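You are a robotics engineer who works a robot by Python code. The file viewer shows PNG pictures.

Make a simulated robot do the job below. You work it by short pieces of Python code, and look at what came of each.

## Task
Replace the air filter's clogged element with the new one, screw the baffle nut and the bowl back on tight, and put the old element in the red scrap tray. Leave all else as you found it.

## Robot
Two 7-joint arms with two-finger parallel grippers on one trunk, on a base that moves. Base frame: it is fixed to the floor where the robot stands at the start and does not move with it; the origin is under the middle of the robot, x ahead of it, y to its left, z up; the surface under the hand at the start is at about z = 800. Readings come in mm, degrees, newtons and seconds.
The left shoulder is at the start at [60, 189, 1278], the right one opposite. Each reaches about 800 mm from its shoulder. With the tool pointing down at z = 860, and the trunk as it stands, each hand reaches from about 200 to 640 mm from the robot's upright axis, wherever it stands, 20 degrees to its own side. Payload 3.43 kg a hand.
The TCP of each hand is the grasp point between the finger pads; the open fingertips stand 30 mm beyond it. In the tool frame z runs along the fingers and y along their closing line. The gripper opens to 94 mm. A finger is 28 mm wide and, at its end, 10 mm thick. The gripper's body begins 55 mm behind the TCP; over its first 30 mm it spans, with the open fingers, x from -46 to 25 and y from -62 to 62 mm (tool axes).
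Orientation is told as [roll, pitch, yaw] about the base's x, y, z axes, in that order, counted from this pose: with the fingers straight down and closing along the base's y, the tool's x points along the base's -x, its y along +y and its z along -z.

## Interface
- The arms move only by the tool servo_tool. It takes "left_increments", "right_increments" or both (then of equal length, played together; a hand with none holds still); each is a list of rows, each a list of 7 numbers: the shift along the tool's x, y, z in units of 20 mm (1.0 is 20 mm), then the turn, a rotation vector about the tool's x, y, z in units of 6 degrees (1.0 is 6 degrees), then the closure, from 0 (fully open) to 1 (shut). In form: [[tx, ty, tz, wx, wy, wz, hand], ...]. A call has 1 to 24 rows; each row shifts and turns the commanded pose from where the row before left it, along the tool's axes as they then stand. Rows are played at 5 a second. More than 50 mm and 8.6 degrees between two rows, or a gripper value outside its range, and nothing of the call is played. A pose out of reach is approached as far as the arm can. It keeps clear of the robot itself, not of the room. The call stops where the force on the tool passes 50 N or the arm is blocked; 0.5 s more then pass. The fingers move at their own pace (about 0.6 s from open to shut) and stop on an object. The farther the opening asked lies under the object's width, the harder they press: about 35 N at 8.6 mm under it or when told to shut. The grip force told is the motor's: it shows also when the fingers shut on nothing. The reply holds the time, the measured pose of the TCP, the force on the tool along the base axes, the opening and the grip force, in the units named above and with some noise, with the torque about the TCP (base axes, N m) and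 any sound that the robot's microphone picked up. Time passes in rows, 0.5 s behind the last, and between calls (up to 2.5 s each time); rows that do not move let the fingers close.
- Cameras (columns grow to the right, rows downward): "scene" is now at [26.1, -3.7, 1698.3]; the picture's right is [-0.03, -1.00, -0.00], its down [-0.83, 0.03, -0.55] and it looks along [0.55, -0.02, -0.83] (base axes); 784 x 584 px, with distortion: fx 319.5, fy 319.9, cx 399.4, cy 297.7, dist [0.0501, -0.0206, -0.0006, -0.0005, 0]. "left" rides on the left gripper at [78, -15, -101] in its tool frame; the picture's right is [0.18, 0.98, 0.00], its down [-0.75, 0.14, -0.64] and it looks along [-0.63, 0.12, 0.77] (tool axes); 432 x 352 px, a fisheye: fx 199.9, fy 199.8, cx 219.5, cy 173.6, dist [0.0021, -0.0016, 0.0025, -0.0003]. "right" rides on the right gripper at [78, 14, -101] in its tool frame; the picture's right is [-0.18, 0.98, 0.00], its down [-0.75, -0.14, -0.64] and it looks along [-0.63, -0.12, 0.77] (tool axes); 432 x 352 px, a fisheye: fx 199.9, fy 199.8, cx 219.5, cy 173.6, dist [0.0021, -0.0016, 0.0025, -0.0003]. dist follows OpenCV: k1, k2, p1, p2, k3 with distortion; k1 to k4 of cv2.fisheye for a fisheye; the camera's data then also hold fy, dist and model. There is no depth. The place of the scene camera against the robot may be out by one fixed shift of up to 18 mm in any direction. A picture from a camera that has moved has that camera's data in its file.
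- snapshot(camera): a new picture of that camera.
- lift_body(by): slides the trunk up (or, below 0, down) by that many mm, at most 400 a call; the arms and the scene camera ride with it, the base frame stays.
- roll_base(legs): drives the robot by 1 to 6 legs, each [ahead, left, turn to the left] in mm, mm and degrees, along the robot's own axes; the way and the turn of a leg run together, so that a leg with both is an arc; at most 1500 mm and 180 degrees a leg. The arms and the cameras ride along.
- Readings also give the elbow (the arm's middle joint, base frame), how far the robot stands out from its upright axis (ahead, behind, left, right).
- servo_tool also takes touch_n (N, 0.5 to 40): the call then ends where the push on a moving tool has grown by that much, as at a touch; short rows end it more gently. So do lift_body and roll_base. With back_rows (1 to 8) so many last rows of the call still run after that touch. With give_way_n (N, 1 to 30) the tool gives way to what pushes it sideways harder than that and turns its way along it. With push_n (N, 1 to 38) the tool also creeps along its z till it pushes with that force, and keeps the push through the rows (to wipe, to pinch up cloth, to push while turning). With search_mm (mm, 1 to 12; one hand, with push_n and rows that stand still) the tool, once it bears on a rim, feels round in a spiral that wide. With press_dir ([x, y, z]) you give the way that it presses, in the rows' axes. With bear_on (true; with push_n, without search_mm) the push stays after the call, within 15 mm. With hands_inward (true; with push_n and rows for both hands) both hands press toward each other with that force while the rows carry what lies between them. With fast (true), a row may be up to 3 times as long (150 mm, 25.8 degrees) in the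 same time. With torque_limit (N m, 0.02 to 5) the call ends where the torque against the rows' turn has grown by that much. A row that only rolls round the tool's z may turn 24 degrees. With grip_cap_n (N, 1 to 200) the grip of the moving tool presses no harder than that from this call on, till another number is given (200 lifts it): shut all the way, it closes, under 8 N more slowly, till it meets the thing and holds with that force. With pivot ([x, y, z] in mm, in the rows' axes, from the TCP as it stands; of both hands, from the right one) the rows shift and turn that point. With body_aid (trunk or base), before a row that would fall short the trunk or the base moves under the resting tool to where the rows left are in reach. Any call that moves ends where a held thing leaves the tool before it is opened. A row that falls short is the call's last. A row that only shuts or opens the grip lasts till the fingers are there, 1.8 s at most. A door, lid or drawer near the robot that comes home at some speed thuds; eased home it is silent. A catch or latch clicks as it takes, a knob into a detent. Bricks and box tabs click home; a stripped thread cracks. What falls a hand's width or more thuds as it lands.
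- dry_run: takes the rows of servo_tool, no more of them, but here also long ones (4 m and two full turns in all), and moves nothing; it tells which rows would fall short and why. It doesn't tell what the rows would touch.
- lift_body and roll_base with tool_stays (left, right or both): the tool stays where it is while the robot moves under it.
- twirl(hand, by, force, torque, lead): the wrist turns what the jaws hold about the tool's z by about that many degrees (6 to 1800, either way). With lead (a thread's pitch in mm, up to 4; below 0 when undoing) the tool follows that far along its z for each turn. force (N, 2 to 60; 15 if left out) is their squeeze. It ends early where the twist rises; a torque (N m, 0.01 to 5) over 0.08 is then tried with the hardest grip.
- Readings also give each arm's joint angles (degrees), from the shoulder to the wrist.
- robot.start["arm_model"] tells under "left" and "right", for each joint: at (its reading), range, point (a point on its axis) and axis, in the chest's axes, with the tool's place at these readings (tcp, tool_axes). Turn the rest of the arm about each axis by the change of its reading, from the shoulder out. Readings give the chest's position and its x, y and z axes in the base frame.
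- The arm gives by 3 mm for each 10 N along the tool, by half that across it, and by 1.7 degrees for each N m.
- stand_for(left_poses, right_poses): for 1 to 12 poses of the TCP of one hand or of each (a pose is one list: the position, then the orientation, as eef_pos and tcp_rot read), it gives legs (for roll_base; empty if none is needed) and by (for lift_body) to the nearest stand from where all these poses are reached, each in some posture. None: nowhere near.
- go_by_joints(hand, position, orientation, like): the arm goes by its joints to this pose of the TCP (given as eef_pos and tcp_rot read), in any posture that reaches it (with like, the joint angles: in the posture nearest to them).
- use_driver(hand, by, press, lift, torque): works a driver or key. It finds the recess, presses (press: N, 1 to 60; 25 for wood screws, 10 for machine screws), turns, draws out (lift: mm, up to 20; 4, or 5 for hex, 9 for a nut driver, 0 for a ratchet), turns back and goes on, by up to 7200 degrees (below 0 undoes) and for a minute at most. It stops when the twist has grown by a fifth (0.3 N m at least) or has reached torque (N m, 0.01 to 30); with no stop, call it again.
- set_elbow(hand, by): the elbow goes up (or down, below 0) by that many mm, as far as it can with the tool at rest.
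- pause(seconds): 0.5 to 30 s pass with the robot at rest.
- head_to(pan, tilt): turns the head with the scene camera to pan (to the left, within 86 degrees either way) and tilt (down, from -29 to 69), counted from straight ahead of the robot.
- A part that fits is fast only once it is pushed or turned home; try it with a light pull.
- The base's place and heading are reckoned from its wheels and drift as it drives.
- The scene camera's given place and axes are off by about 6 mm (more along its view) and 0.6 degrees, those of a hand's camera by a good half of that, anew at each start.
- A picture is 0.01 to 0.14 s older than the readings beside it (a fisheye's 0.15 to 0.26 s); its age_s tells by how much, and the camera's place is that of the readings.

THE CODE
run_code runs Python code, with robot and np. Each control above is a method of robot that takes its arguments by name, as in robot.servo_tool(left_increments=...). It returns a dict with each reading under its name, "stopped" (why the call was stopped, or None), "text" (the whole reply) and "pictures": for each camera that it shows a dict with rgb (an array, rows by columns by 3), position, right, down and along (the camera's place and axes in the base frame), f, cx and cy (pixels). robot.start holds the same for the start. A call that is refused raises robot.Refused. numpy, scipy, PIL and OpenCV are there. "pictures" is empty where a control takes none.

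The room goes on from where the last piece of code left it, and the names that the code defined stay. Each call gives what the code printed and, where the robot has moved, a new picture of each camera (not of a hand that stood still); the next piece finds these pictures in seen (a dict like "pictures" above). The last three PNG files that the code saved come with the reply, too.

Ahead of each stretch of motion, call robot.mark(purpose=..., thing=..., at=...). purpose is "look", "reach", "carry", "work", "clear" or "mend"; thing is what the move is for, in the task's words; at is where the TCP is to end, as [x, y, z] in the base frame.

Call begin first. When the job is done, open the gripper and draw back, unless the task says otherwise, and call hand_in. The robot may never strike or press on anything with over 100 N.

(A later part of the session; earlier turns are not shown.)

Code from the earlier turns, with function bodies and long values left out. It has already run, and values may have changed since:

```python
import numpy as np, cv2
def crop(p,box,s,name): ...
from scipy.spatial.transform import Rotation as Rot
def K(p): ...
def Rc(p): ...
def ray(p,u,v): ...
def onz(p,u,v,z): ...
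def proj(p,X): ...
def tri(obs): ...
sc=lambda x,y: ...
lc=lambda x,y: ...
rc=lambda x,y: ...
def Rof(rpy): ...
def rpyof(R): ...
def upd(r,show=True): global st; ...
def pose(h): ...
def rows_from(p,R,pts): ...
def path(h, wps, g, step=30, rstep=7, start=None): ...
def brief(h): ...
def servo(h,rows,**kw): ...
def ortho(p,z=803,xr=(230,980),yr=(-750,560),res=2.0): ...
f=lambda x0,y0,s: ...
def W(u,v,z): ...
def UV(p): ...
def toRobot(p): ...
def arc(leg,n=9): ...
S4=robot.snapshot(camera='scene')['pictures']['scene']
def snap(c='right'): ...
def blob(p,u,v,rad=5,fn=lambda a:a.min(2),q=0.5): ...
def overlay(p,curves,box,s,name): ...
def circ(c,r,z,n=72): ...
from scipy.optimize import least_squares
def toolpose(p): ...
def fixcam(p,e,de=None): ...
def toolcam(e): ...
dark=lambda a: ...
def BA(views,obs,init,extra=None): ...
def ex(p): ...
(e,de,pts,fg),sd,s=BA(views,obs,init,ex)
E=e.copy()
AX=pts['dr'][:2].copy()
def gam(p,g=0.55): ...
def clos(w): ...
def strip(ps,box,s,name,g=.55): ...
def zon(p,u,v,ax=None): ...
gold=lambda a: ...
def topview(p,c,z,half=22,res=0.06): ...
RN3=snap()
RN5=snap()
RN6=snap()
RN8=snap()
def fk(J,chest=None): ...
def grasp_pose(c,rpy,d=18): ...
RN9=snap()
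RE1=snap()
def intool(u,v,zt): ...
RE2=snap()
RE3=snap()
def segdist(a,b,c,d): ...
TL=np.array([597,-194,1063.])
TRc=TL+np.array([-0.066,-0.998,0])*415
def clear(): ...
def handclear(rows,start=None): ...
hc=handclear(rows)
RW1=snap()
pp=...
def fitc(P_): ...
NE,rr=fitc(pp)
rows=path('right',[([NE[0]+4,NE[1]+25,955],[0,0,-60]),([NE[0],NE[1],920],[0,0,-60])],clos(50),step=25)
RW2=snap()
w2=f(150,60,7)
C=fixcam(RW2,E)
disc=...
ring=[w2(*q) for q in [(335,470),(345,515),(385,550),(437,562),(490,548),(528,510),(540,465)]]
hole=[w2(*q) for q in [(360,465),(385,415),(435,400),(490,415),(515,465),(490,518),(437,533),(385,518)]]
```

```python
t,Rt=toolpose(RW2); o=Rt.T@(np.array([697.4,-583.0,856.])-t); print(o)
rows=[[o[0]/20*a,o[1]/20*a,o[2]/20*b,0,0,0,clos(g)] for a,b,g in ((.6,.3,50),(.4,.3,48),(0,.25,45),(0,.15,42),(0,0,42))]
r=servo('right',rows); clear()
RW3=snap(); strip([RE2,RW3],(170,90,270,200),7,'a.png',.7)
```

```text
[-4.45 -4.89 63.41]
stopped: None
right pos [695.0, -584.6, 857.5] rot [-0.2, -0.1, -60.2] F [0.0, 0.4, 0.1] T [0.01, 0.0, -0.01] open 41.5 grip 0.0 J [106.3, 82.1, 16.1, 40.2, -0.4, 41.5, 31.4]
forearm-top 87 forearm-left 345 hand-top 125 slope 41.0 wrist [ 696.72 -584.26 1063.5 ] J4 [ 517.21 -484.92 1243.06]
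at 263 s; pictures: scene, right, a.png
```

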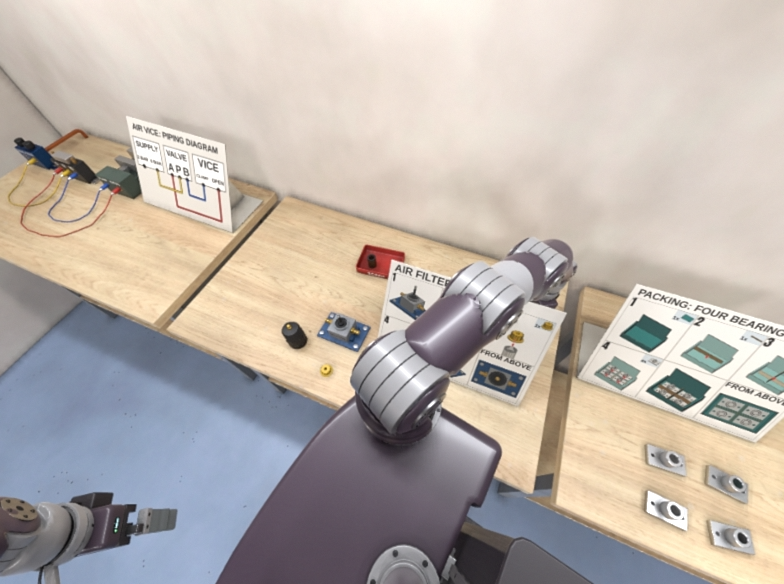

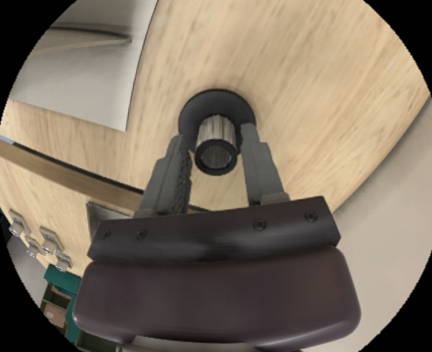

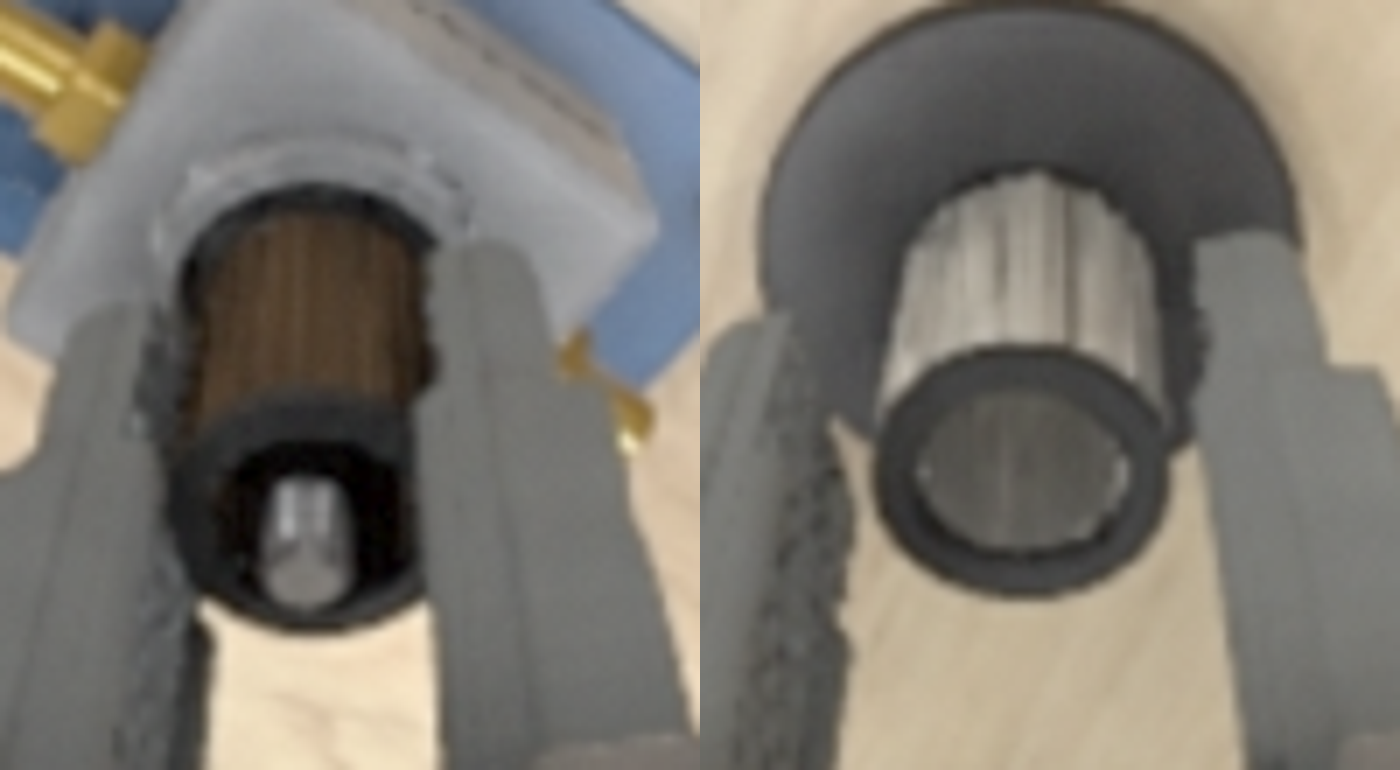

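```python
w3=f(170,90,7)
ring3=[w3(x-700,y) for x,y in [(872,470),(885,530),(940,582),(1020,598),(1100,582),(1155,530),(1169,470)]]
ringO=[w3(*q) for q in [(168,505),(180,560),(230,615),(310,634),(385,618)]]
for zt in (5,7,9,11,13):
    print(zt,fitc(np.array([intool(*q,zt) for q in ring3])),fitc(np.array([intool(*q,zt) for q in ringO])))
for zt in (48,50,52,54): print(zt,'foot',intool(*w3(1030-700,168),zt),'old',intool(*w3(322,208),zt))
disc3=[w3(x-700,y) for x,y in [(757,250),(775,140),(860,45),(1030,-5),(1190,45),(1275,140),(1300,230)]]
for zt in (53,56,58): print(zt,fitc(np.array([intool(*q,zt) for q in disc3])))
```

```text
5 (array([4.25, 1.25]), np.float64(13.842075798133212)) (array([-0.4, -0.6]), np.float64(13.503946656743885))
7 (array([2.84, 0.94]), np.float64(14.104696795038384)) (array([-1.89, -0.95]), np.float64(13.760152444435539))
9 (array([1.44, 0.63]), np.float64(14.367317791943558)) (array([-3.38, -1.29]), np.float64(14.016358232127187))
11 (array([0.04, 0.32]), np.float64(14.629938788848726)) (array([-4.87, -1.64]), np.float64(14.272564019818857))
13 (array([-1.37,  0.01]), np.float64(14.8925597857539)) (array([-6.37, -1.98]), np.float64(14.528769807510505))
48 foot [17.64  4.38 48.  ] old [12.85  2.53 48.  ]
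50 foot [16.82  4.21 50.  ] old [11.97  2.33 50.  ]
52 foot [16.    4.03 52.  ] old [11.09  2.12 52.  ]
54 foot [15.19  3.85 54.  ] old [10.21  1.92 54.  ]
53 (array([3.98, 1.26]), np.float64(33.239846994879564))
56 (array([2.53, 0.95]), np.float64(33.889846290567554))
58 (array([1.56, 0.73]), np.float64(34.323179154359536))
at 263 s; pictures: none, as the robot has not moved
```

```python
r=servo('right',[[2.0/20,0.8/20,0,0,0,0,clos(36)],[0,0,0,0,0,0,clos(36)]]+[[0,0,0,0,0,0,1]]*5,grip_cap_n=15)
RW4=snap()
robot.mark(purpose='carry',thing='new element',at=[AX[0],AX[1],907])
r=servo('right',[[0,0,-d/20,0,0,0,1] for d in (4,8,12,14,14)],touch_n=8); clear()
RW5=snap(); strip([RW4,RW5],(170,70,270,200),7,'a.png',.7)
```

```text
stopped: None
right pos [696.9, -581.8, 856.2] rot [-0.1, 0.0, -60.2] F [0.3, 0.5, -0.7] T [0.03, -0.01, -0.01] open 28.5 grip 13.4 J [106.2, 81.8, 16.4, 40.5, 0.0, 41.2, 31.3]
stopped: None
right pos [697.6, -580.7, 908.9] rot [-0.2, 0.0, -60.2] F [0.1, -0.1, 0.0] T [0.01, 0.01, 0.02] open 28.5 grip 13.3 J [106.2, 71.2, 19.2, 47.9, 0.0, 41.7, 31.3]
forearm-top 124 forearm-left 366 hand-top 125 slope 41.0 wrist [ 696.91 -583.33 1114.39] J4 [ 516.95 -484.13 1293.58]
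at 268 s; pictures: scene, right, a.png
```

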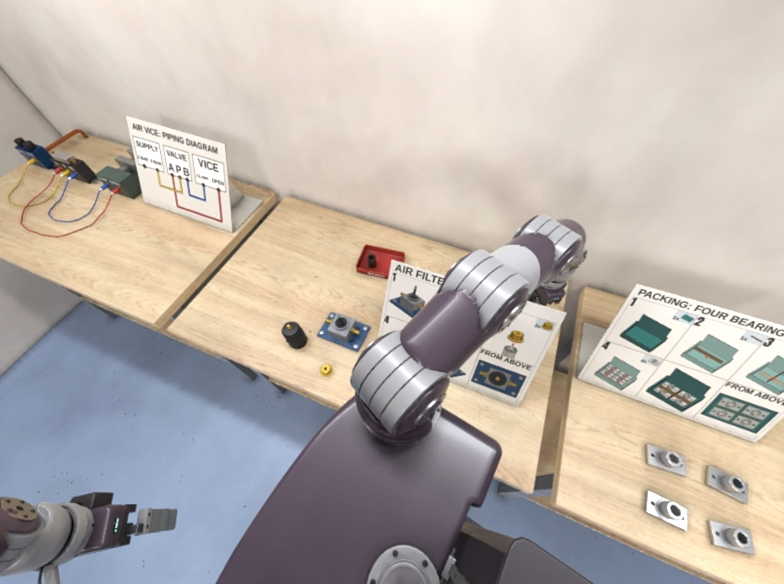

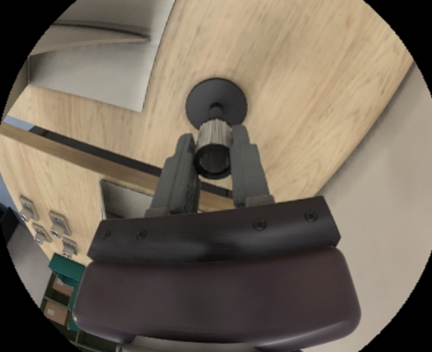

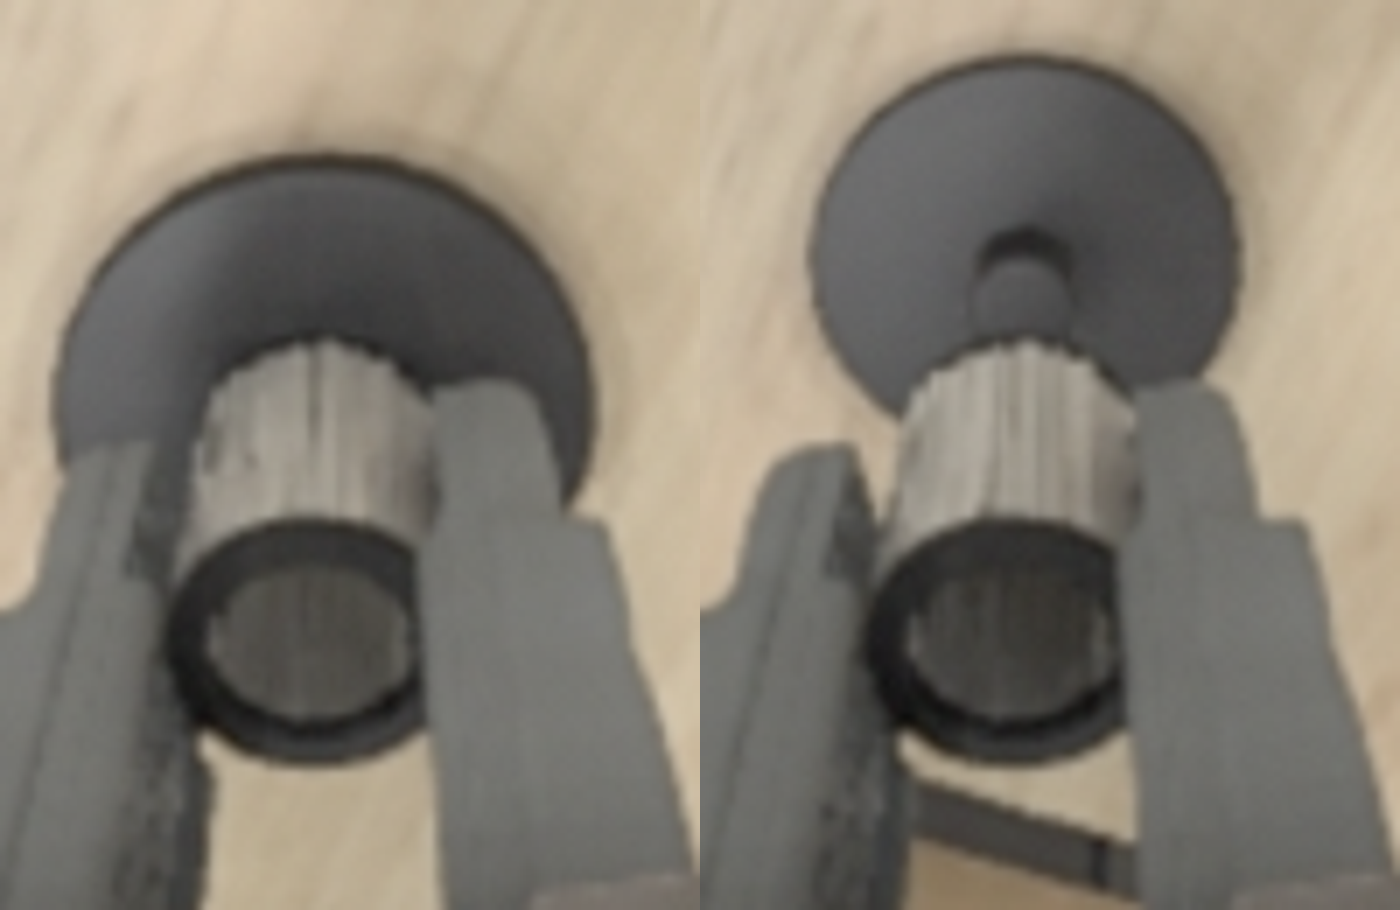

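```python
wA=[([706,-545,960],[0,0,-60]),([715,-465,987],[0,0,-56]),([745,-300,995],[0,-2,-30]),([742,-135,990],[0,-8,6])]
wB=[([705,-65,983],[0,-7,26]),([640,-50,980],[0,-3,34]),([560,-56,980],[0,0,39]),([AX[0],AX[1],973],[0,0,42])]
ra=path('right',wA,1,step=35,rstep=8.4); sB=(np.array(wA[-1][0],float),Rof(wA[-1][1])); rb_=path('right',wB,1,step=35,rstep=8.4,start=sB)
hc=handclear(ra+rb_); print(len(ra),len(rb_),hc)
assert min(h[3] for h in hc)>60 and min(h[4] for h in hc)>50
print(robot.dry_run(right_increments=path('right',wA+wB,1,step=100,rstep=30))['text'])
r=servo('right',ra); clear()
r=servo('right',path('right',wB,1,step=35,rstep=8.4))
RW6=snap(); strip([RE3,RW6],(170,70,270,200),7,'a.png',.7)
```

```text
15 11 [(741, -510, 934, 104, 61), (744, -492, 960, 103, 65), (745, -465, 969, 102, 70), (746, -438, 978, 103, 73), (747, -411, 987, 104, 71), (751, -378, 989, 102, 76), (754, -345, 990, 99, 82), (758, -311, 992, 97, 88), (761, -278, 993, 95, 95), (765, -245, 995, 94, 102), (762, -212, 994, 83, 105), (759, -179, 993, 73, 108), (756, -146, 992, 69, 112), (753, -113, 991, 74, 116), (750, -80, 990, 86, 119), (736, -58, 988, 90, 115), (722, -36, 985, 97, 115), (708, -13, 983, 107, 120), (675, -8, 982, 109, 106), (642, -3, 980, 118, 97), (615, -7, 980, 125, 85), (589, -11, 980, 136, 78), (563, -15, 980, 150, 78), (535, -21, 978, 168, 85), (507, -27, 975, 188, 99), (479, -33, 973, 210, 117)]
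every row is in reach
stopped: None
right pos [739.9, -135.8, 988.9] rot [0.0, -8.2, 6.2] F [-0.4, -0.2, 0.6] T [0.0, -0.02, 0.01] open 28.2 grip 13.0 J [54.7, 55.0, 23.3, 58.7, -4.1, 35.1, 19.6]
forearm-top 180 forearm-left 180 hand-top 142 slope 40.0 wrist [ 709.23 -138.82 1192.72] J4 [ 515.67 -219.47 1366.99]
stopped: None
right pos [475.5, -65.4, 975.1] rot [-0.1, 0.2, 41.6] F [0.9, 0.1, -0.1] T [-0.01, -0.02, -0.01] open 28.2 grip 13.8 J [28.2, 30.7, 41.5, 91.6, -0.1, 16.4, 7.6]
at 274 s; pictures: scene, right, a.png
```

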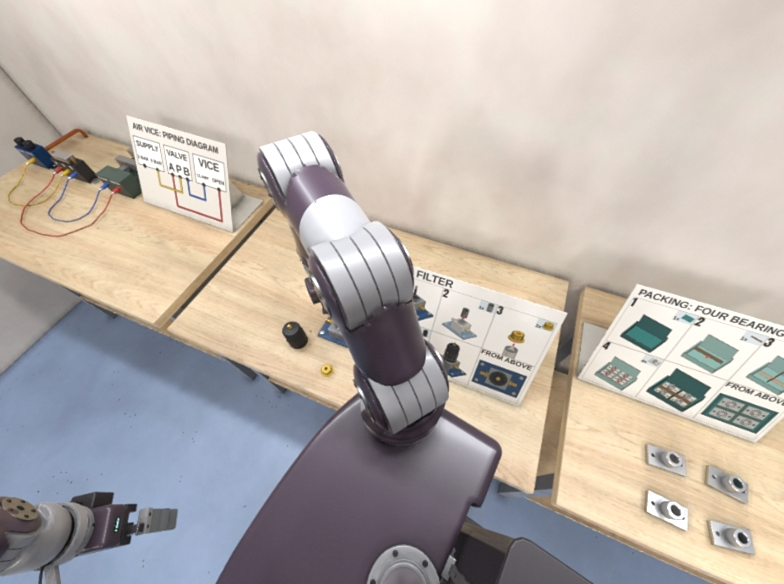

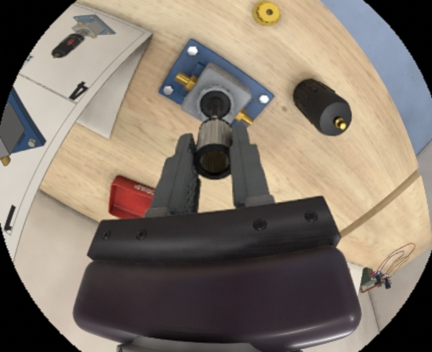

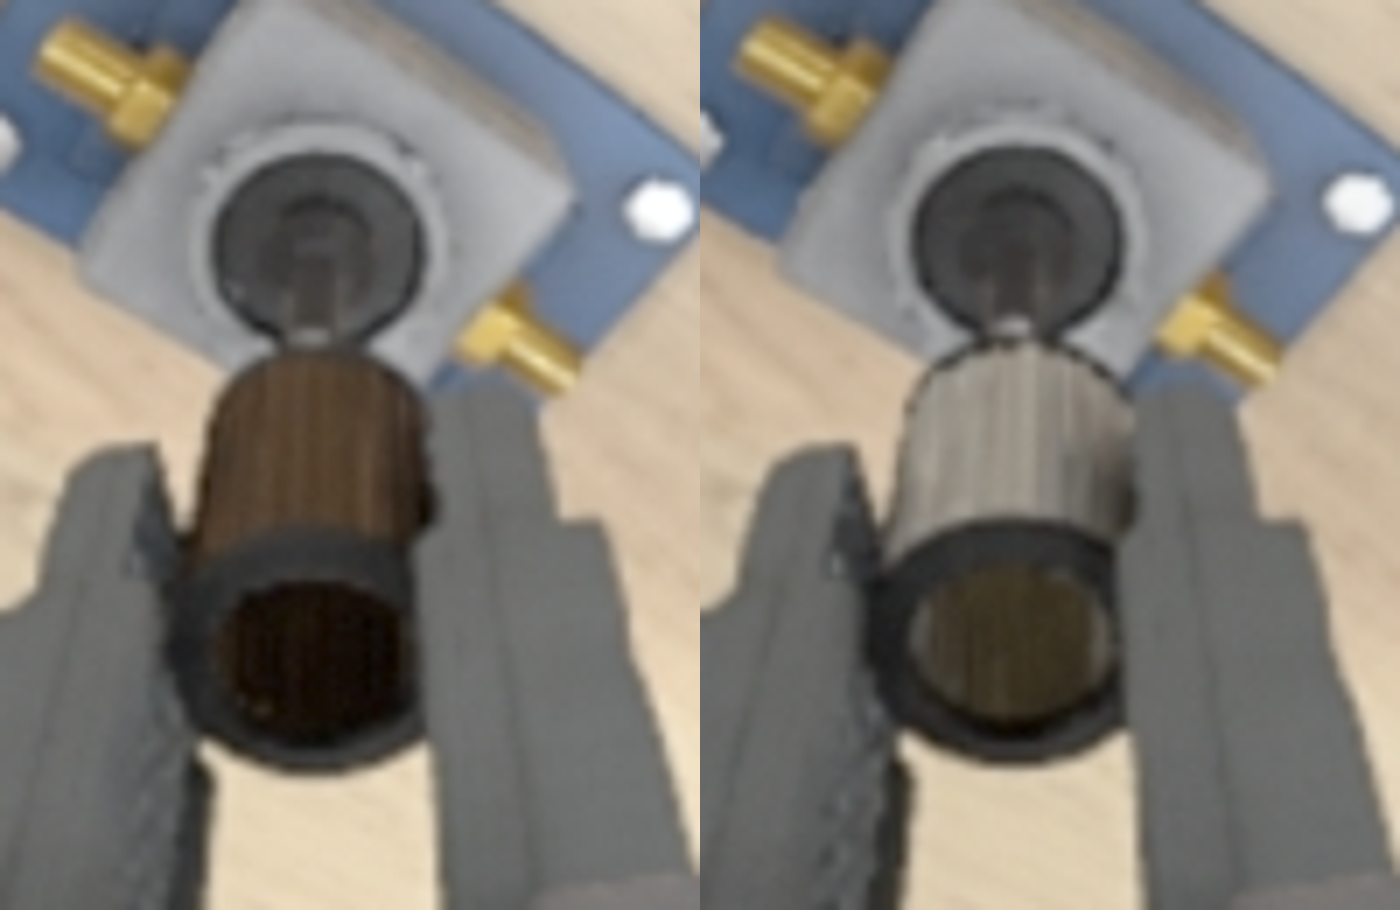

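```python
r=servo('right',[[0,0,5/20,0,0,0,1]]*10+[[0,0,2/20,0,0,0,1]]*11,touch_n=4)
RW7=snap(); strip([RE2,RW7],(170,90,270,200),7,'a.png',.7)
```

```text
stopped: stopped in row 21 (right hand): the force on the tool changed by as much as was asked; the commanded pose now lies on the row's line, as far along as the tool got
right pos [476.3, -67.1, 907.2] rot [-0.1, 0.3, 41.6] F [1.2, -2.4, 0.6] T [-0.06, -0.05, 0.0] open 28.2 grip 13.6 J [28.2, 42.4, 43.4, 83.7, -0.6, 10.8, 8.1]
at 279 s; pictures: scene, right, a.png
```

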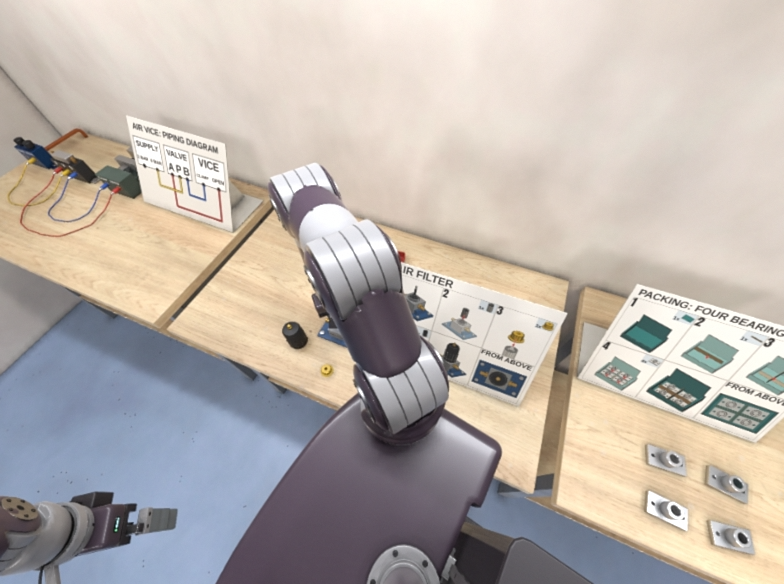

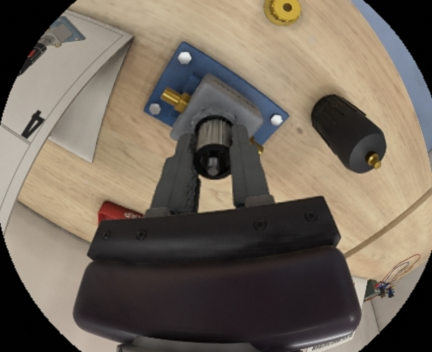

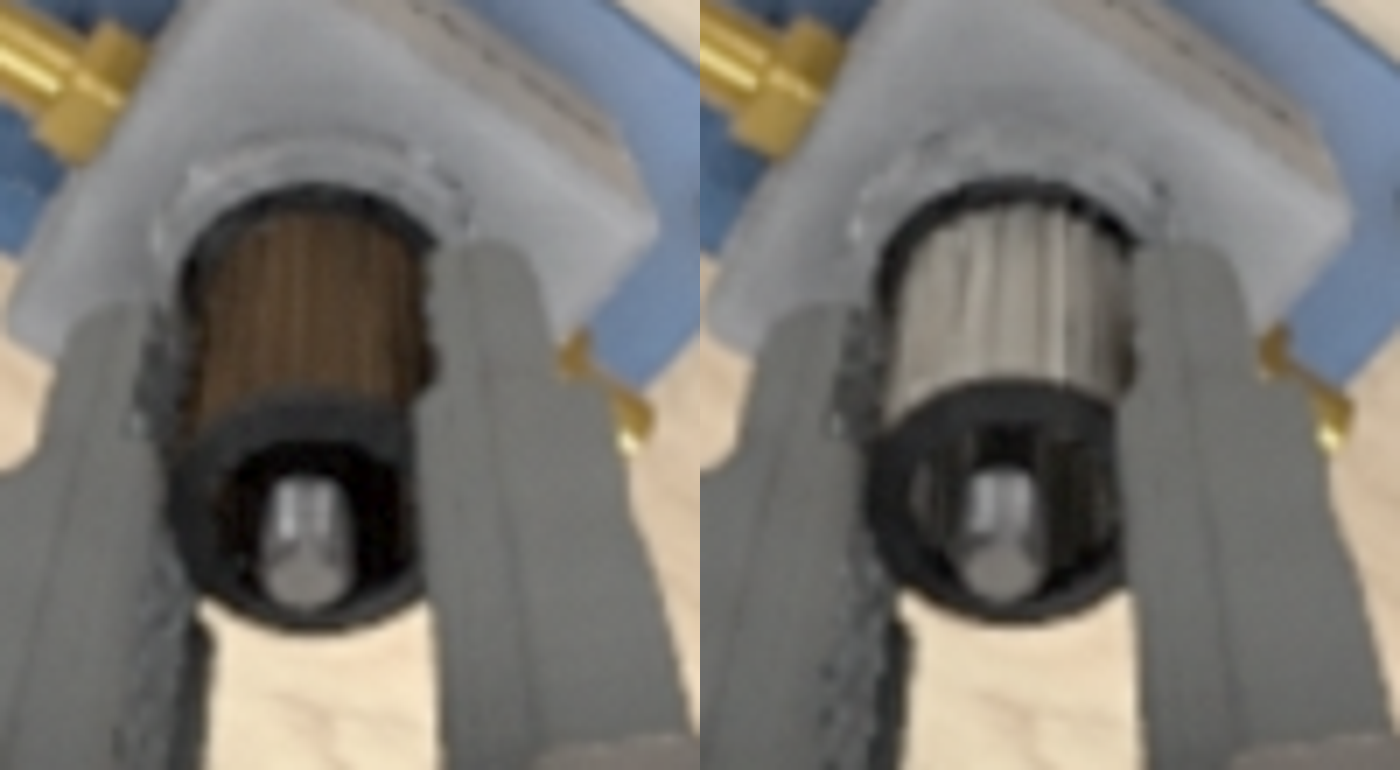

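```python
robot.mark(purpose='clear',thing='new element',at=[AX[0],AX[1],955])
r=servo('right',[[0,0,0,0,0,0,clos(44)]]*2+[[0,0,-d/20,0,0,0,clos(46)] for d in (12,18,20)])
RW8=snap()
robot.mark(purpose='reach',thing='baffle nut',at=[346.1,-72,836.3])
rows=path('right',[([420,-69,960],[0,0,66]),([362,-71,925],[0,0,95]),([346.5,-71.6,870.7],[0,0,108.1])],clos(46),rstep=8.4,step=28)
r=servo('right',rows)
RN10=snap(); strip([RN9,RN10],(180,90,255,165),10,'a.png',.8); strip([RE1,RW8],(180,80,255,160),10,'b.png',.7)
h9=blob(RN9,215.3,130.5,7,dark); h10=blob(RN10,215.3,130.5,8,dark); print(h9,h10,intool(*h9,52.5),intool(*h10,52.5))
```

```text
stopped: None
right pos [476.9, -66.4, 958.0] rot [0.1, 0.3, 41.6] F [0.1, -0.2, 0.2] T [-0.02, -0.02, 0.0] open 46.2 grip 0.1 J [28.3, 33.4, 42.0, 90.0, 0.2, 14.8, 7.1]
stopped: None
right pos [346.2, -72.9, 869.3] rot [-0.4, -0.1, 108.4] F [-0.1, -0.2, -0.1] T [0.02, 0.04, -0.02] open 46.2 grip 0.0 J [8.3, 32.9, 68.4, 77.4, -15.6, 1.0, -23.8]
(np.float64(215.0), np.float64(130.5)) (np.float64(214.8095238095238), np.float64(132.76190476190476)) [ 0.47 -0.4  52.5 ] [-1.67 -0.99 52.5 ]
at 284 s; pictures: scene, right, a.png, b.png
```

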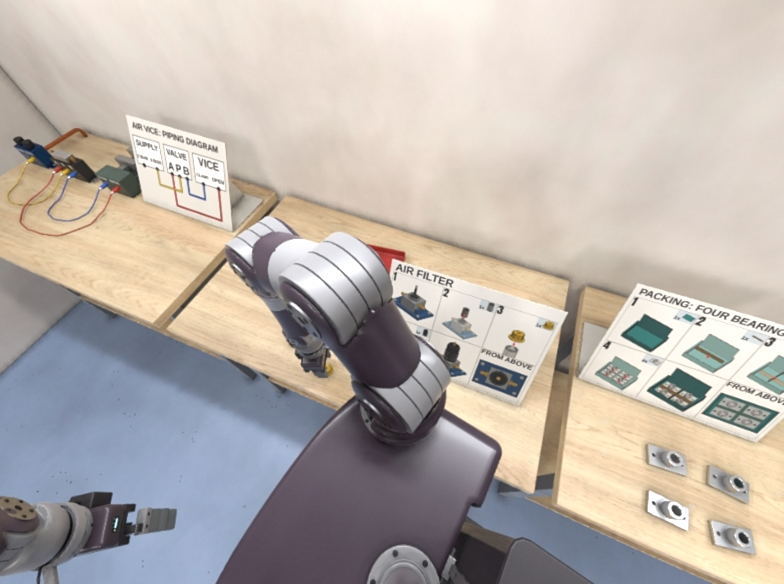

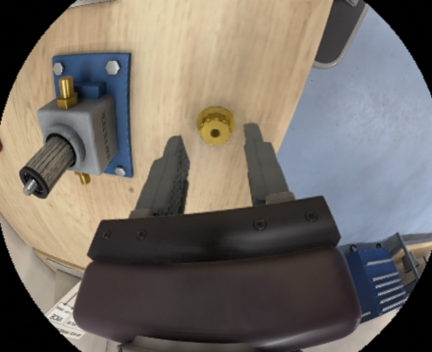

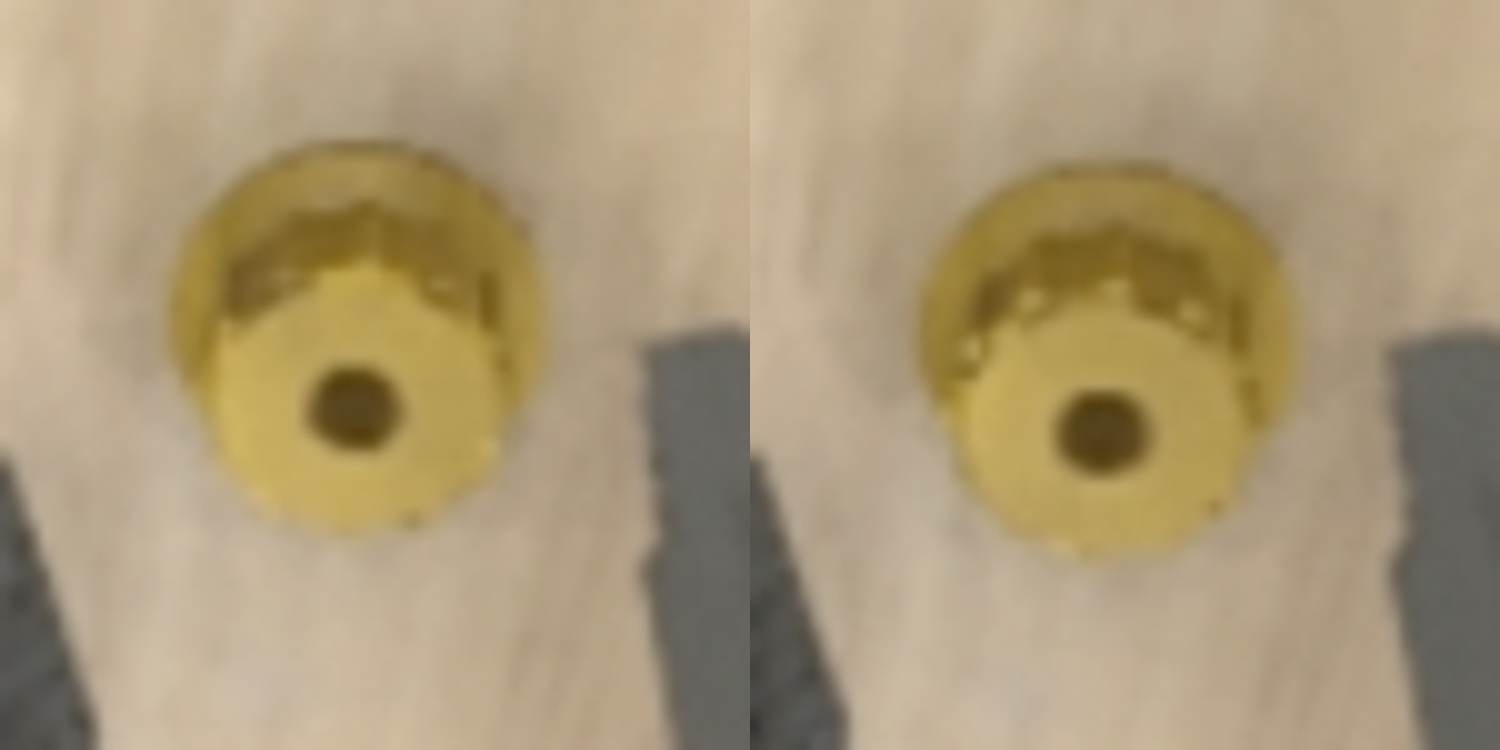

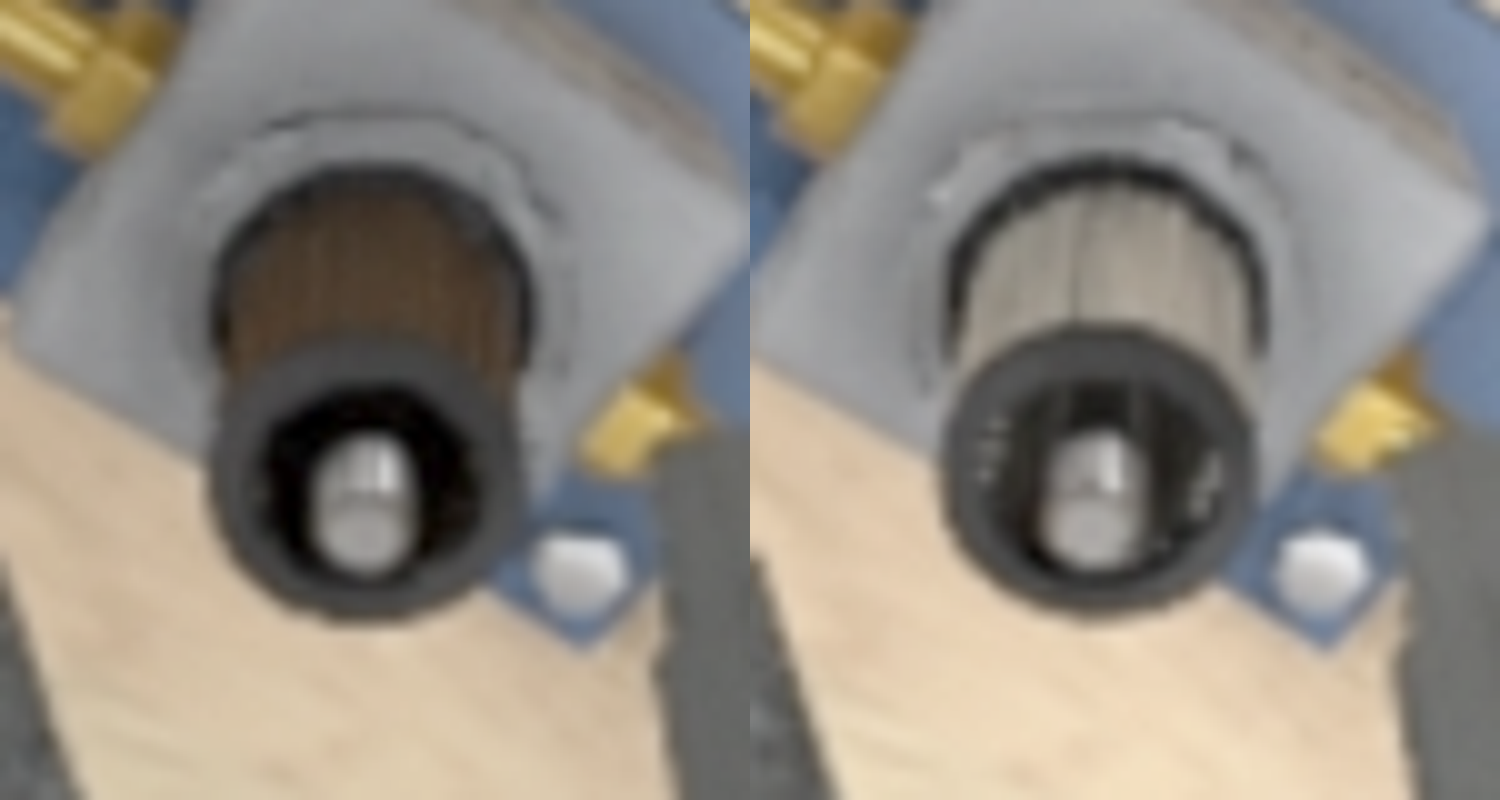

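```python
p,R=pose('right'); o=intool(*h10,51.1); tgt=p+R@o; print(o,tgt)
rows=path('right',[([tgt[0],tgt[1],846],[0,0,108.1],clos(42),12),([tgt[0],tgt[1],836.5],None,clos(38),10)],clos(46))+[[0,0,0,0,0,0,clos(38)]]
r=servo('right',rows)
RN11=snap(); strip([RN8,RN11],(180,105,255,180),10,'a.png',.8)
for q in (RN3,RN6,RN8,RN11): h=blob(q,214.6,152,7,dark,.6); print(h,intool(*h,18))
```

```text
[-0.94 -0.82 51.1 ] [346.99 -71.55 818.21]
stopped: None
right pos [346.4, -72.3, 836.0] rot [-0.1, 0.3, 108.1] F [0.2, 0.5, -0.2] T [0.02, -0.01, 0.01] open 37.9 grip 0.1 J [8.4, 40.4, 69.1, 69.7, -15.0, 1.0, -24.0]
(np.float64(213.85897435897436), np.float64(151.8846153846154)) [ 1.35 -0.47 18.  ]
(np.float64(214.47435897435898), np.float64(152.9102564102564)) [ 0.4  -0.21 18.  ]
(np.float64(214.13888888888889), np.float64(152.83333333333334)) [ 0.51 -0.44 18.  ]
(np.float64(215.71794871794873), np.float64(153.64102564102564)) [-0.38  0.54 18.  ]
at 285 s; pictures: scene, right, a.png
```

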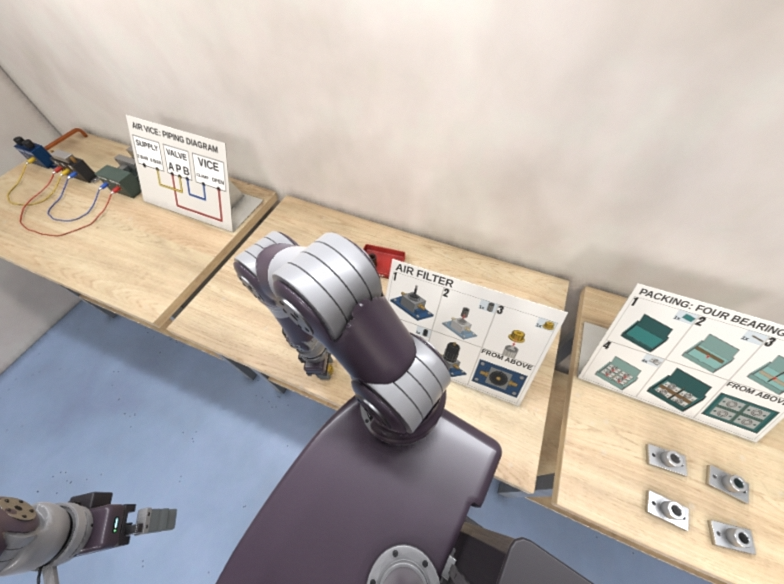

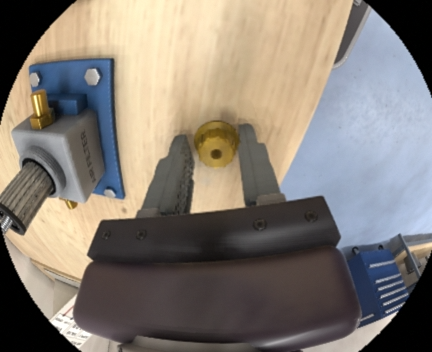

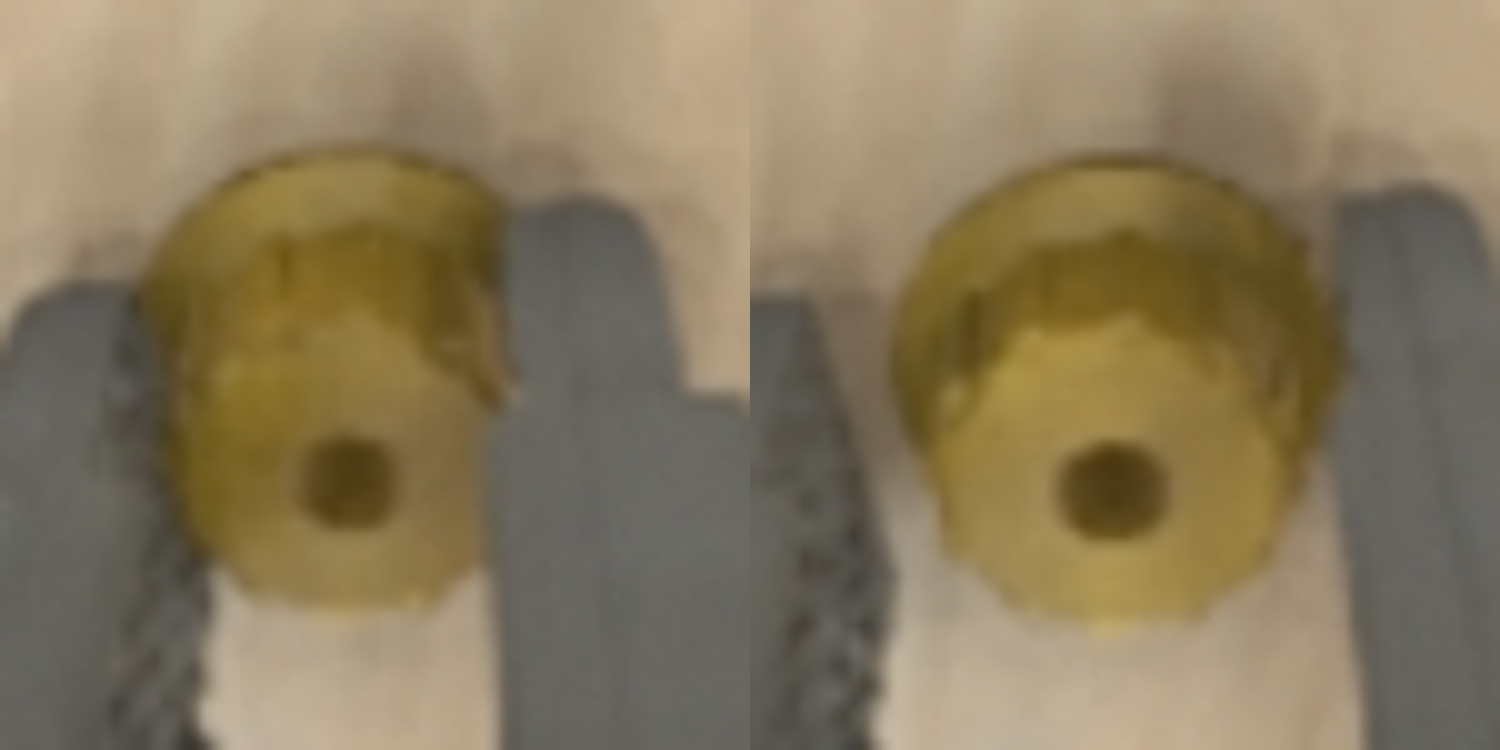

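```python
r=servo('right',[[-0.5/20,0.5/20,0,0,0,0,clos(34)]]+[[0,0,0,0,0,0,1]]*5,grip_cap_n=20)
RN12=snap()
robot.mark(purpose='carry',thing='baffle nut',at=[AX[0],AX[1],943])
p,R=pose('right')
wp=[(p+[0,0,20],None),(p+[6,0,70],[0,0,112]),([385,-71,955],[0,0,132]),([440,-69,972],[0,0,172]),([AX[0],AX[1],968],[0,0,200]),([AX[0],AX[1],956],[0,0,202.8])]
rows=path('right',wp,1,rstep=8.4,step=28); print(len(rows))
r=servo('right',rows)
RN13=snap(); strip([RN6,RN13],(150,45,290,180),5,'a.png',.8)
for q in (RN12,RN13): h=blob(q,214.6,152,7,dark,.6); print(h,intool(*h,18))
```

```text
stopped: None
right pos [346.0, -70.8, 836.7] rot [0.2, 0.1, 108.0] F [0.2, -0.4, 0.2] T [0.02, -0.01, 0.03] open 26.5 grip 17.5 J [8.3, 41.4, 66.7, 71.8, -14.7, 0.1, -24.3]
16
stopped: None
right pos [476.3, -67.3, 955.7] rot [0.3, 0.0, -157.3] F [0.6, 0.2, 0.4] T [0.02, 0.01, -0.02] open 26.5 grip 17.6 J [28.2, 61.9, -10.6, 122.4, -1.5, 6.3, -152.1]
(np.float64(213.97260273972603), np.float64(151.26027397260273)) [ 1.85 -0.28 18.  ]
(np.float64(214.2875), np.float64(151.6)) [ 1.53 -0.12 18.  ]
at 291 s; pictures: scene, right, a.png
```

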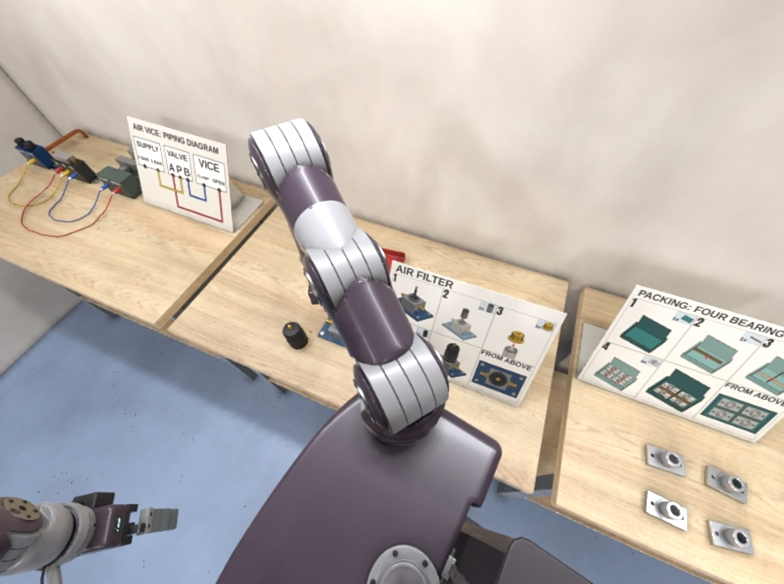

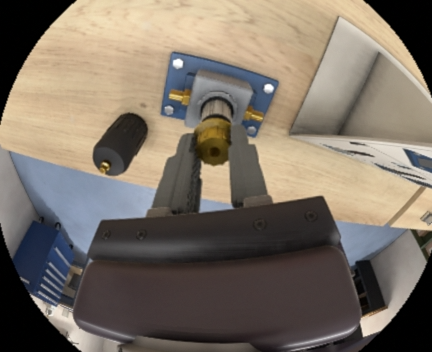

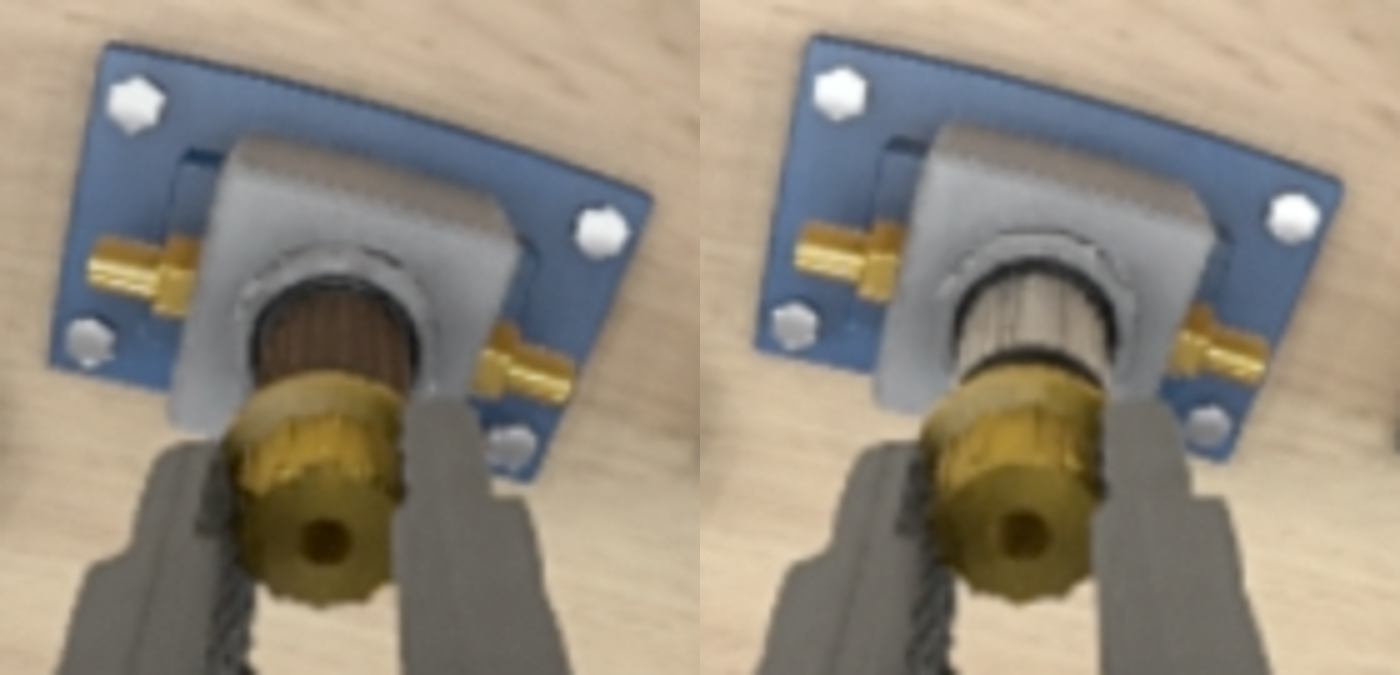

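```python
BP=np.array([pts[n] for n in ('NR','FR','NL','FL')])
def bolts(p,which=(0,1,2,3)):
    C=fixcam(p,E); uv=proj(C,BP); out=[]
    for i in which:
        u,v=uv[i]
        for it in range(2):
            u0,v0=int(round(u)),int(round(v)); a=p['rgb'][v0-8:v0+9,u0-8:u0+9].astype(float)
            m=a[...,0]/(a[...,2]+1); w=np.clip((m-0.62)/0.2,0,1); yy,xx=np.mgrid[-8:9,-8:9]; w*=(np.hypot(xx-(u-u0),yy-(v-v0))<7)
            u,v=u0+(w*xx).sum()/w.sum(),v0+(w*yy).sum()/w.sum()
        out.append((u,v))
    return np.array(out)
def locate(p,which=(0,1,2,3),zq=906):
    uv=bolts(p,which)
    def res(x): return np.r_[((proj(fixcam(p,E,np.r_[x[:3],x[3:]]),BP[list(which)])-uv)/.3).ravel(),x[:3]/[2,2,.8],x[3:]/.12]
    s=least_squares(res,np.zeros(6)); t,Rt=toolpose(p); t=t+s.x[:3]; Rt=Rot.from_rotvec(np.radians(s.x[3:])).as_matrix()@Rt
    return t,Rt.T@(np.r_[AX,zq]-t),s.fun[:-6]*.3
for nm,q,w in (('RN3',RN3,(0,1,2)),('RN5',RN5,(0,1)),('RN6',RN6,(0,1,2,3)),('RN13',RN13,(0,1,2,3))): print(nm,*locate(q,w))
```

```text
RN3 [475.11 -67.51 938.67] [-0.21 -0.38 32.67] [ 0.1   0.1  -0.12 -0.   -0.01 -0.15]
RN5 [475.25 -68.52 941.69] [-0.59 -0.07 35.7 ] [ 0.12  0.12 -0.13 -0.12]
RN6 [476.66 -68.29 946.77] [-1.18 -0.85 40.76] [ 1.24 -0.19 -0.71  0.36 -0.15 -0.55 -0.32  0.34]
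RN13 [476.62 -67.4  955.21] [-1.07 -0.13 49.21] [ 0.86 -0.68 -0.26  0.62 -0.01 -0.58 -0.53  0.53]
at 291 s; pictures: none, as the robot has not moved
```

```python
rows=[[-0.7/20,0,3/20,0,0,0,1],[0,0,3/20,0,0,0,1]]+[[0,0,1/20,0,0,0,1]]*12
r=servo('right',rows,touch_n=2.5)
RN14=snap(); print(locate(RN14)); h=blob(RN14,214.6,152,7,dark,.6); print(intool(*h,18))
strip([RN6,RN14],(150,45,290,180),5,'a.png',.8)
```

```text
stopped: stopped in row 8 (right hand): the force on the tool changed by as much as was asked; the commanded pose now lies on the row's line, as far along as the tool got
right pos [475.3, -68.7, 945.8] rot [0.3, 0.0, -157.4] F [0.0, -1.1, 0.5] T [0.01, 0.03, 0.03] open 26.5 grip 17.5 J [28.3, 63.5, -10.1, 121.3, -1.6, 5.3, -151.9]
(array([477.07, -68.65, 945.6 ]), array([-0.98, -1.42, 39.6 ]), array([ 1.31, -0.27, -0.7 ,  0.71, -0.23, -0.8 , -0.36,  0.33]))
[ 1.71 -0.14 18.  ]
at 293 s; pictures: scene, right, a.png
```

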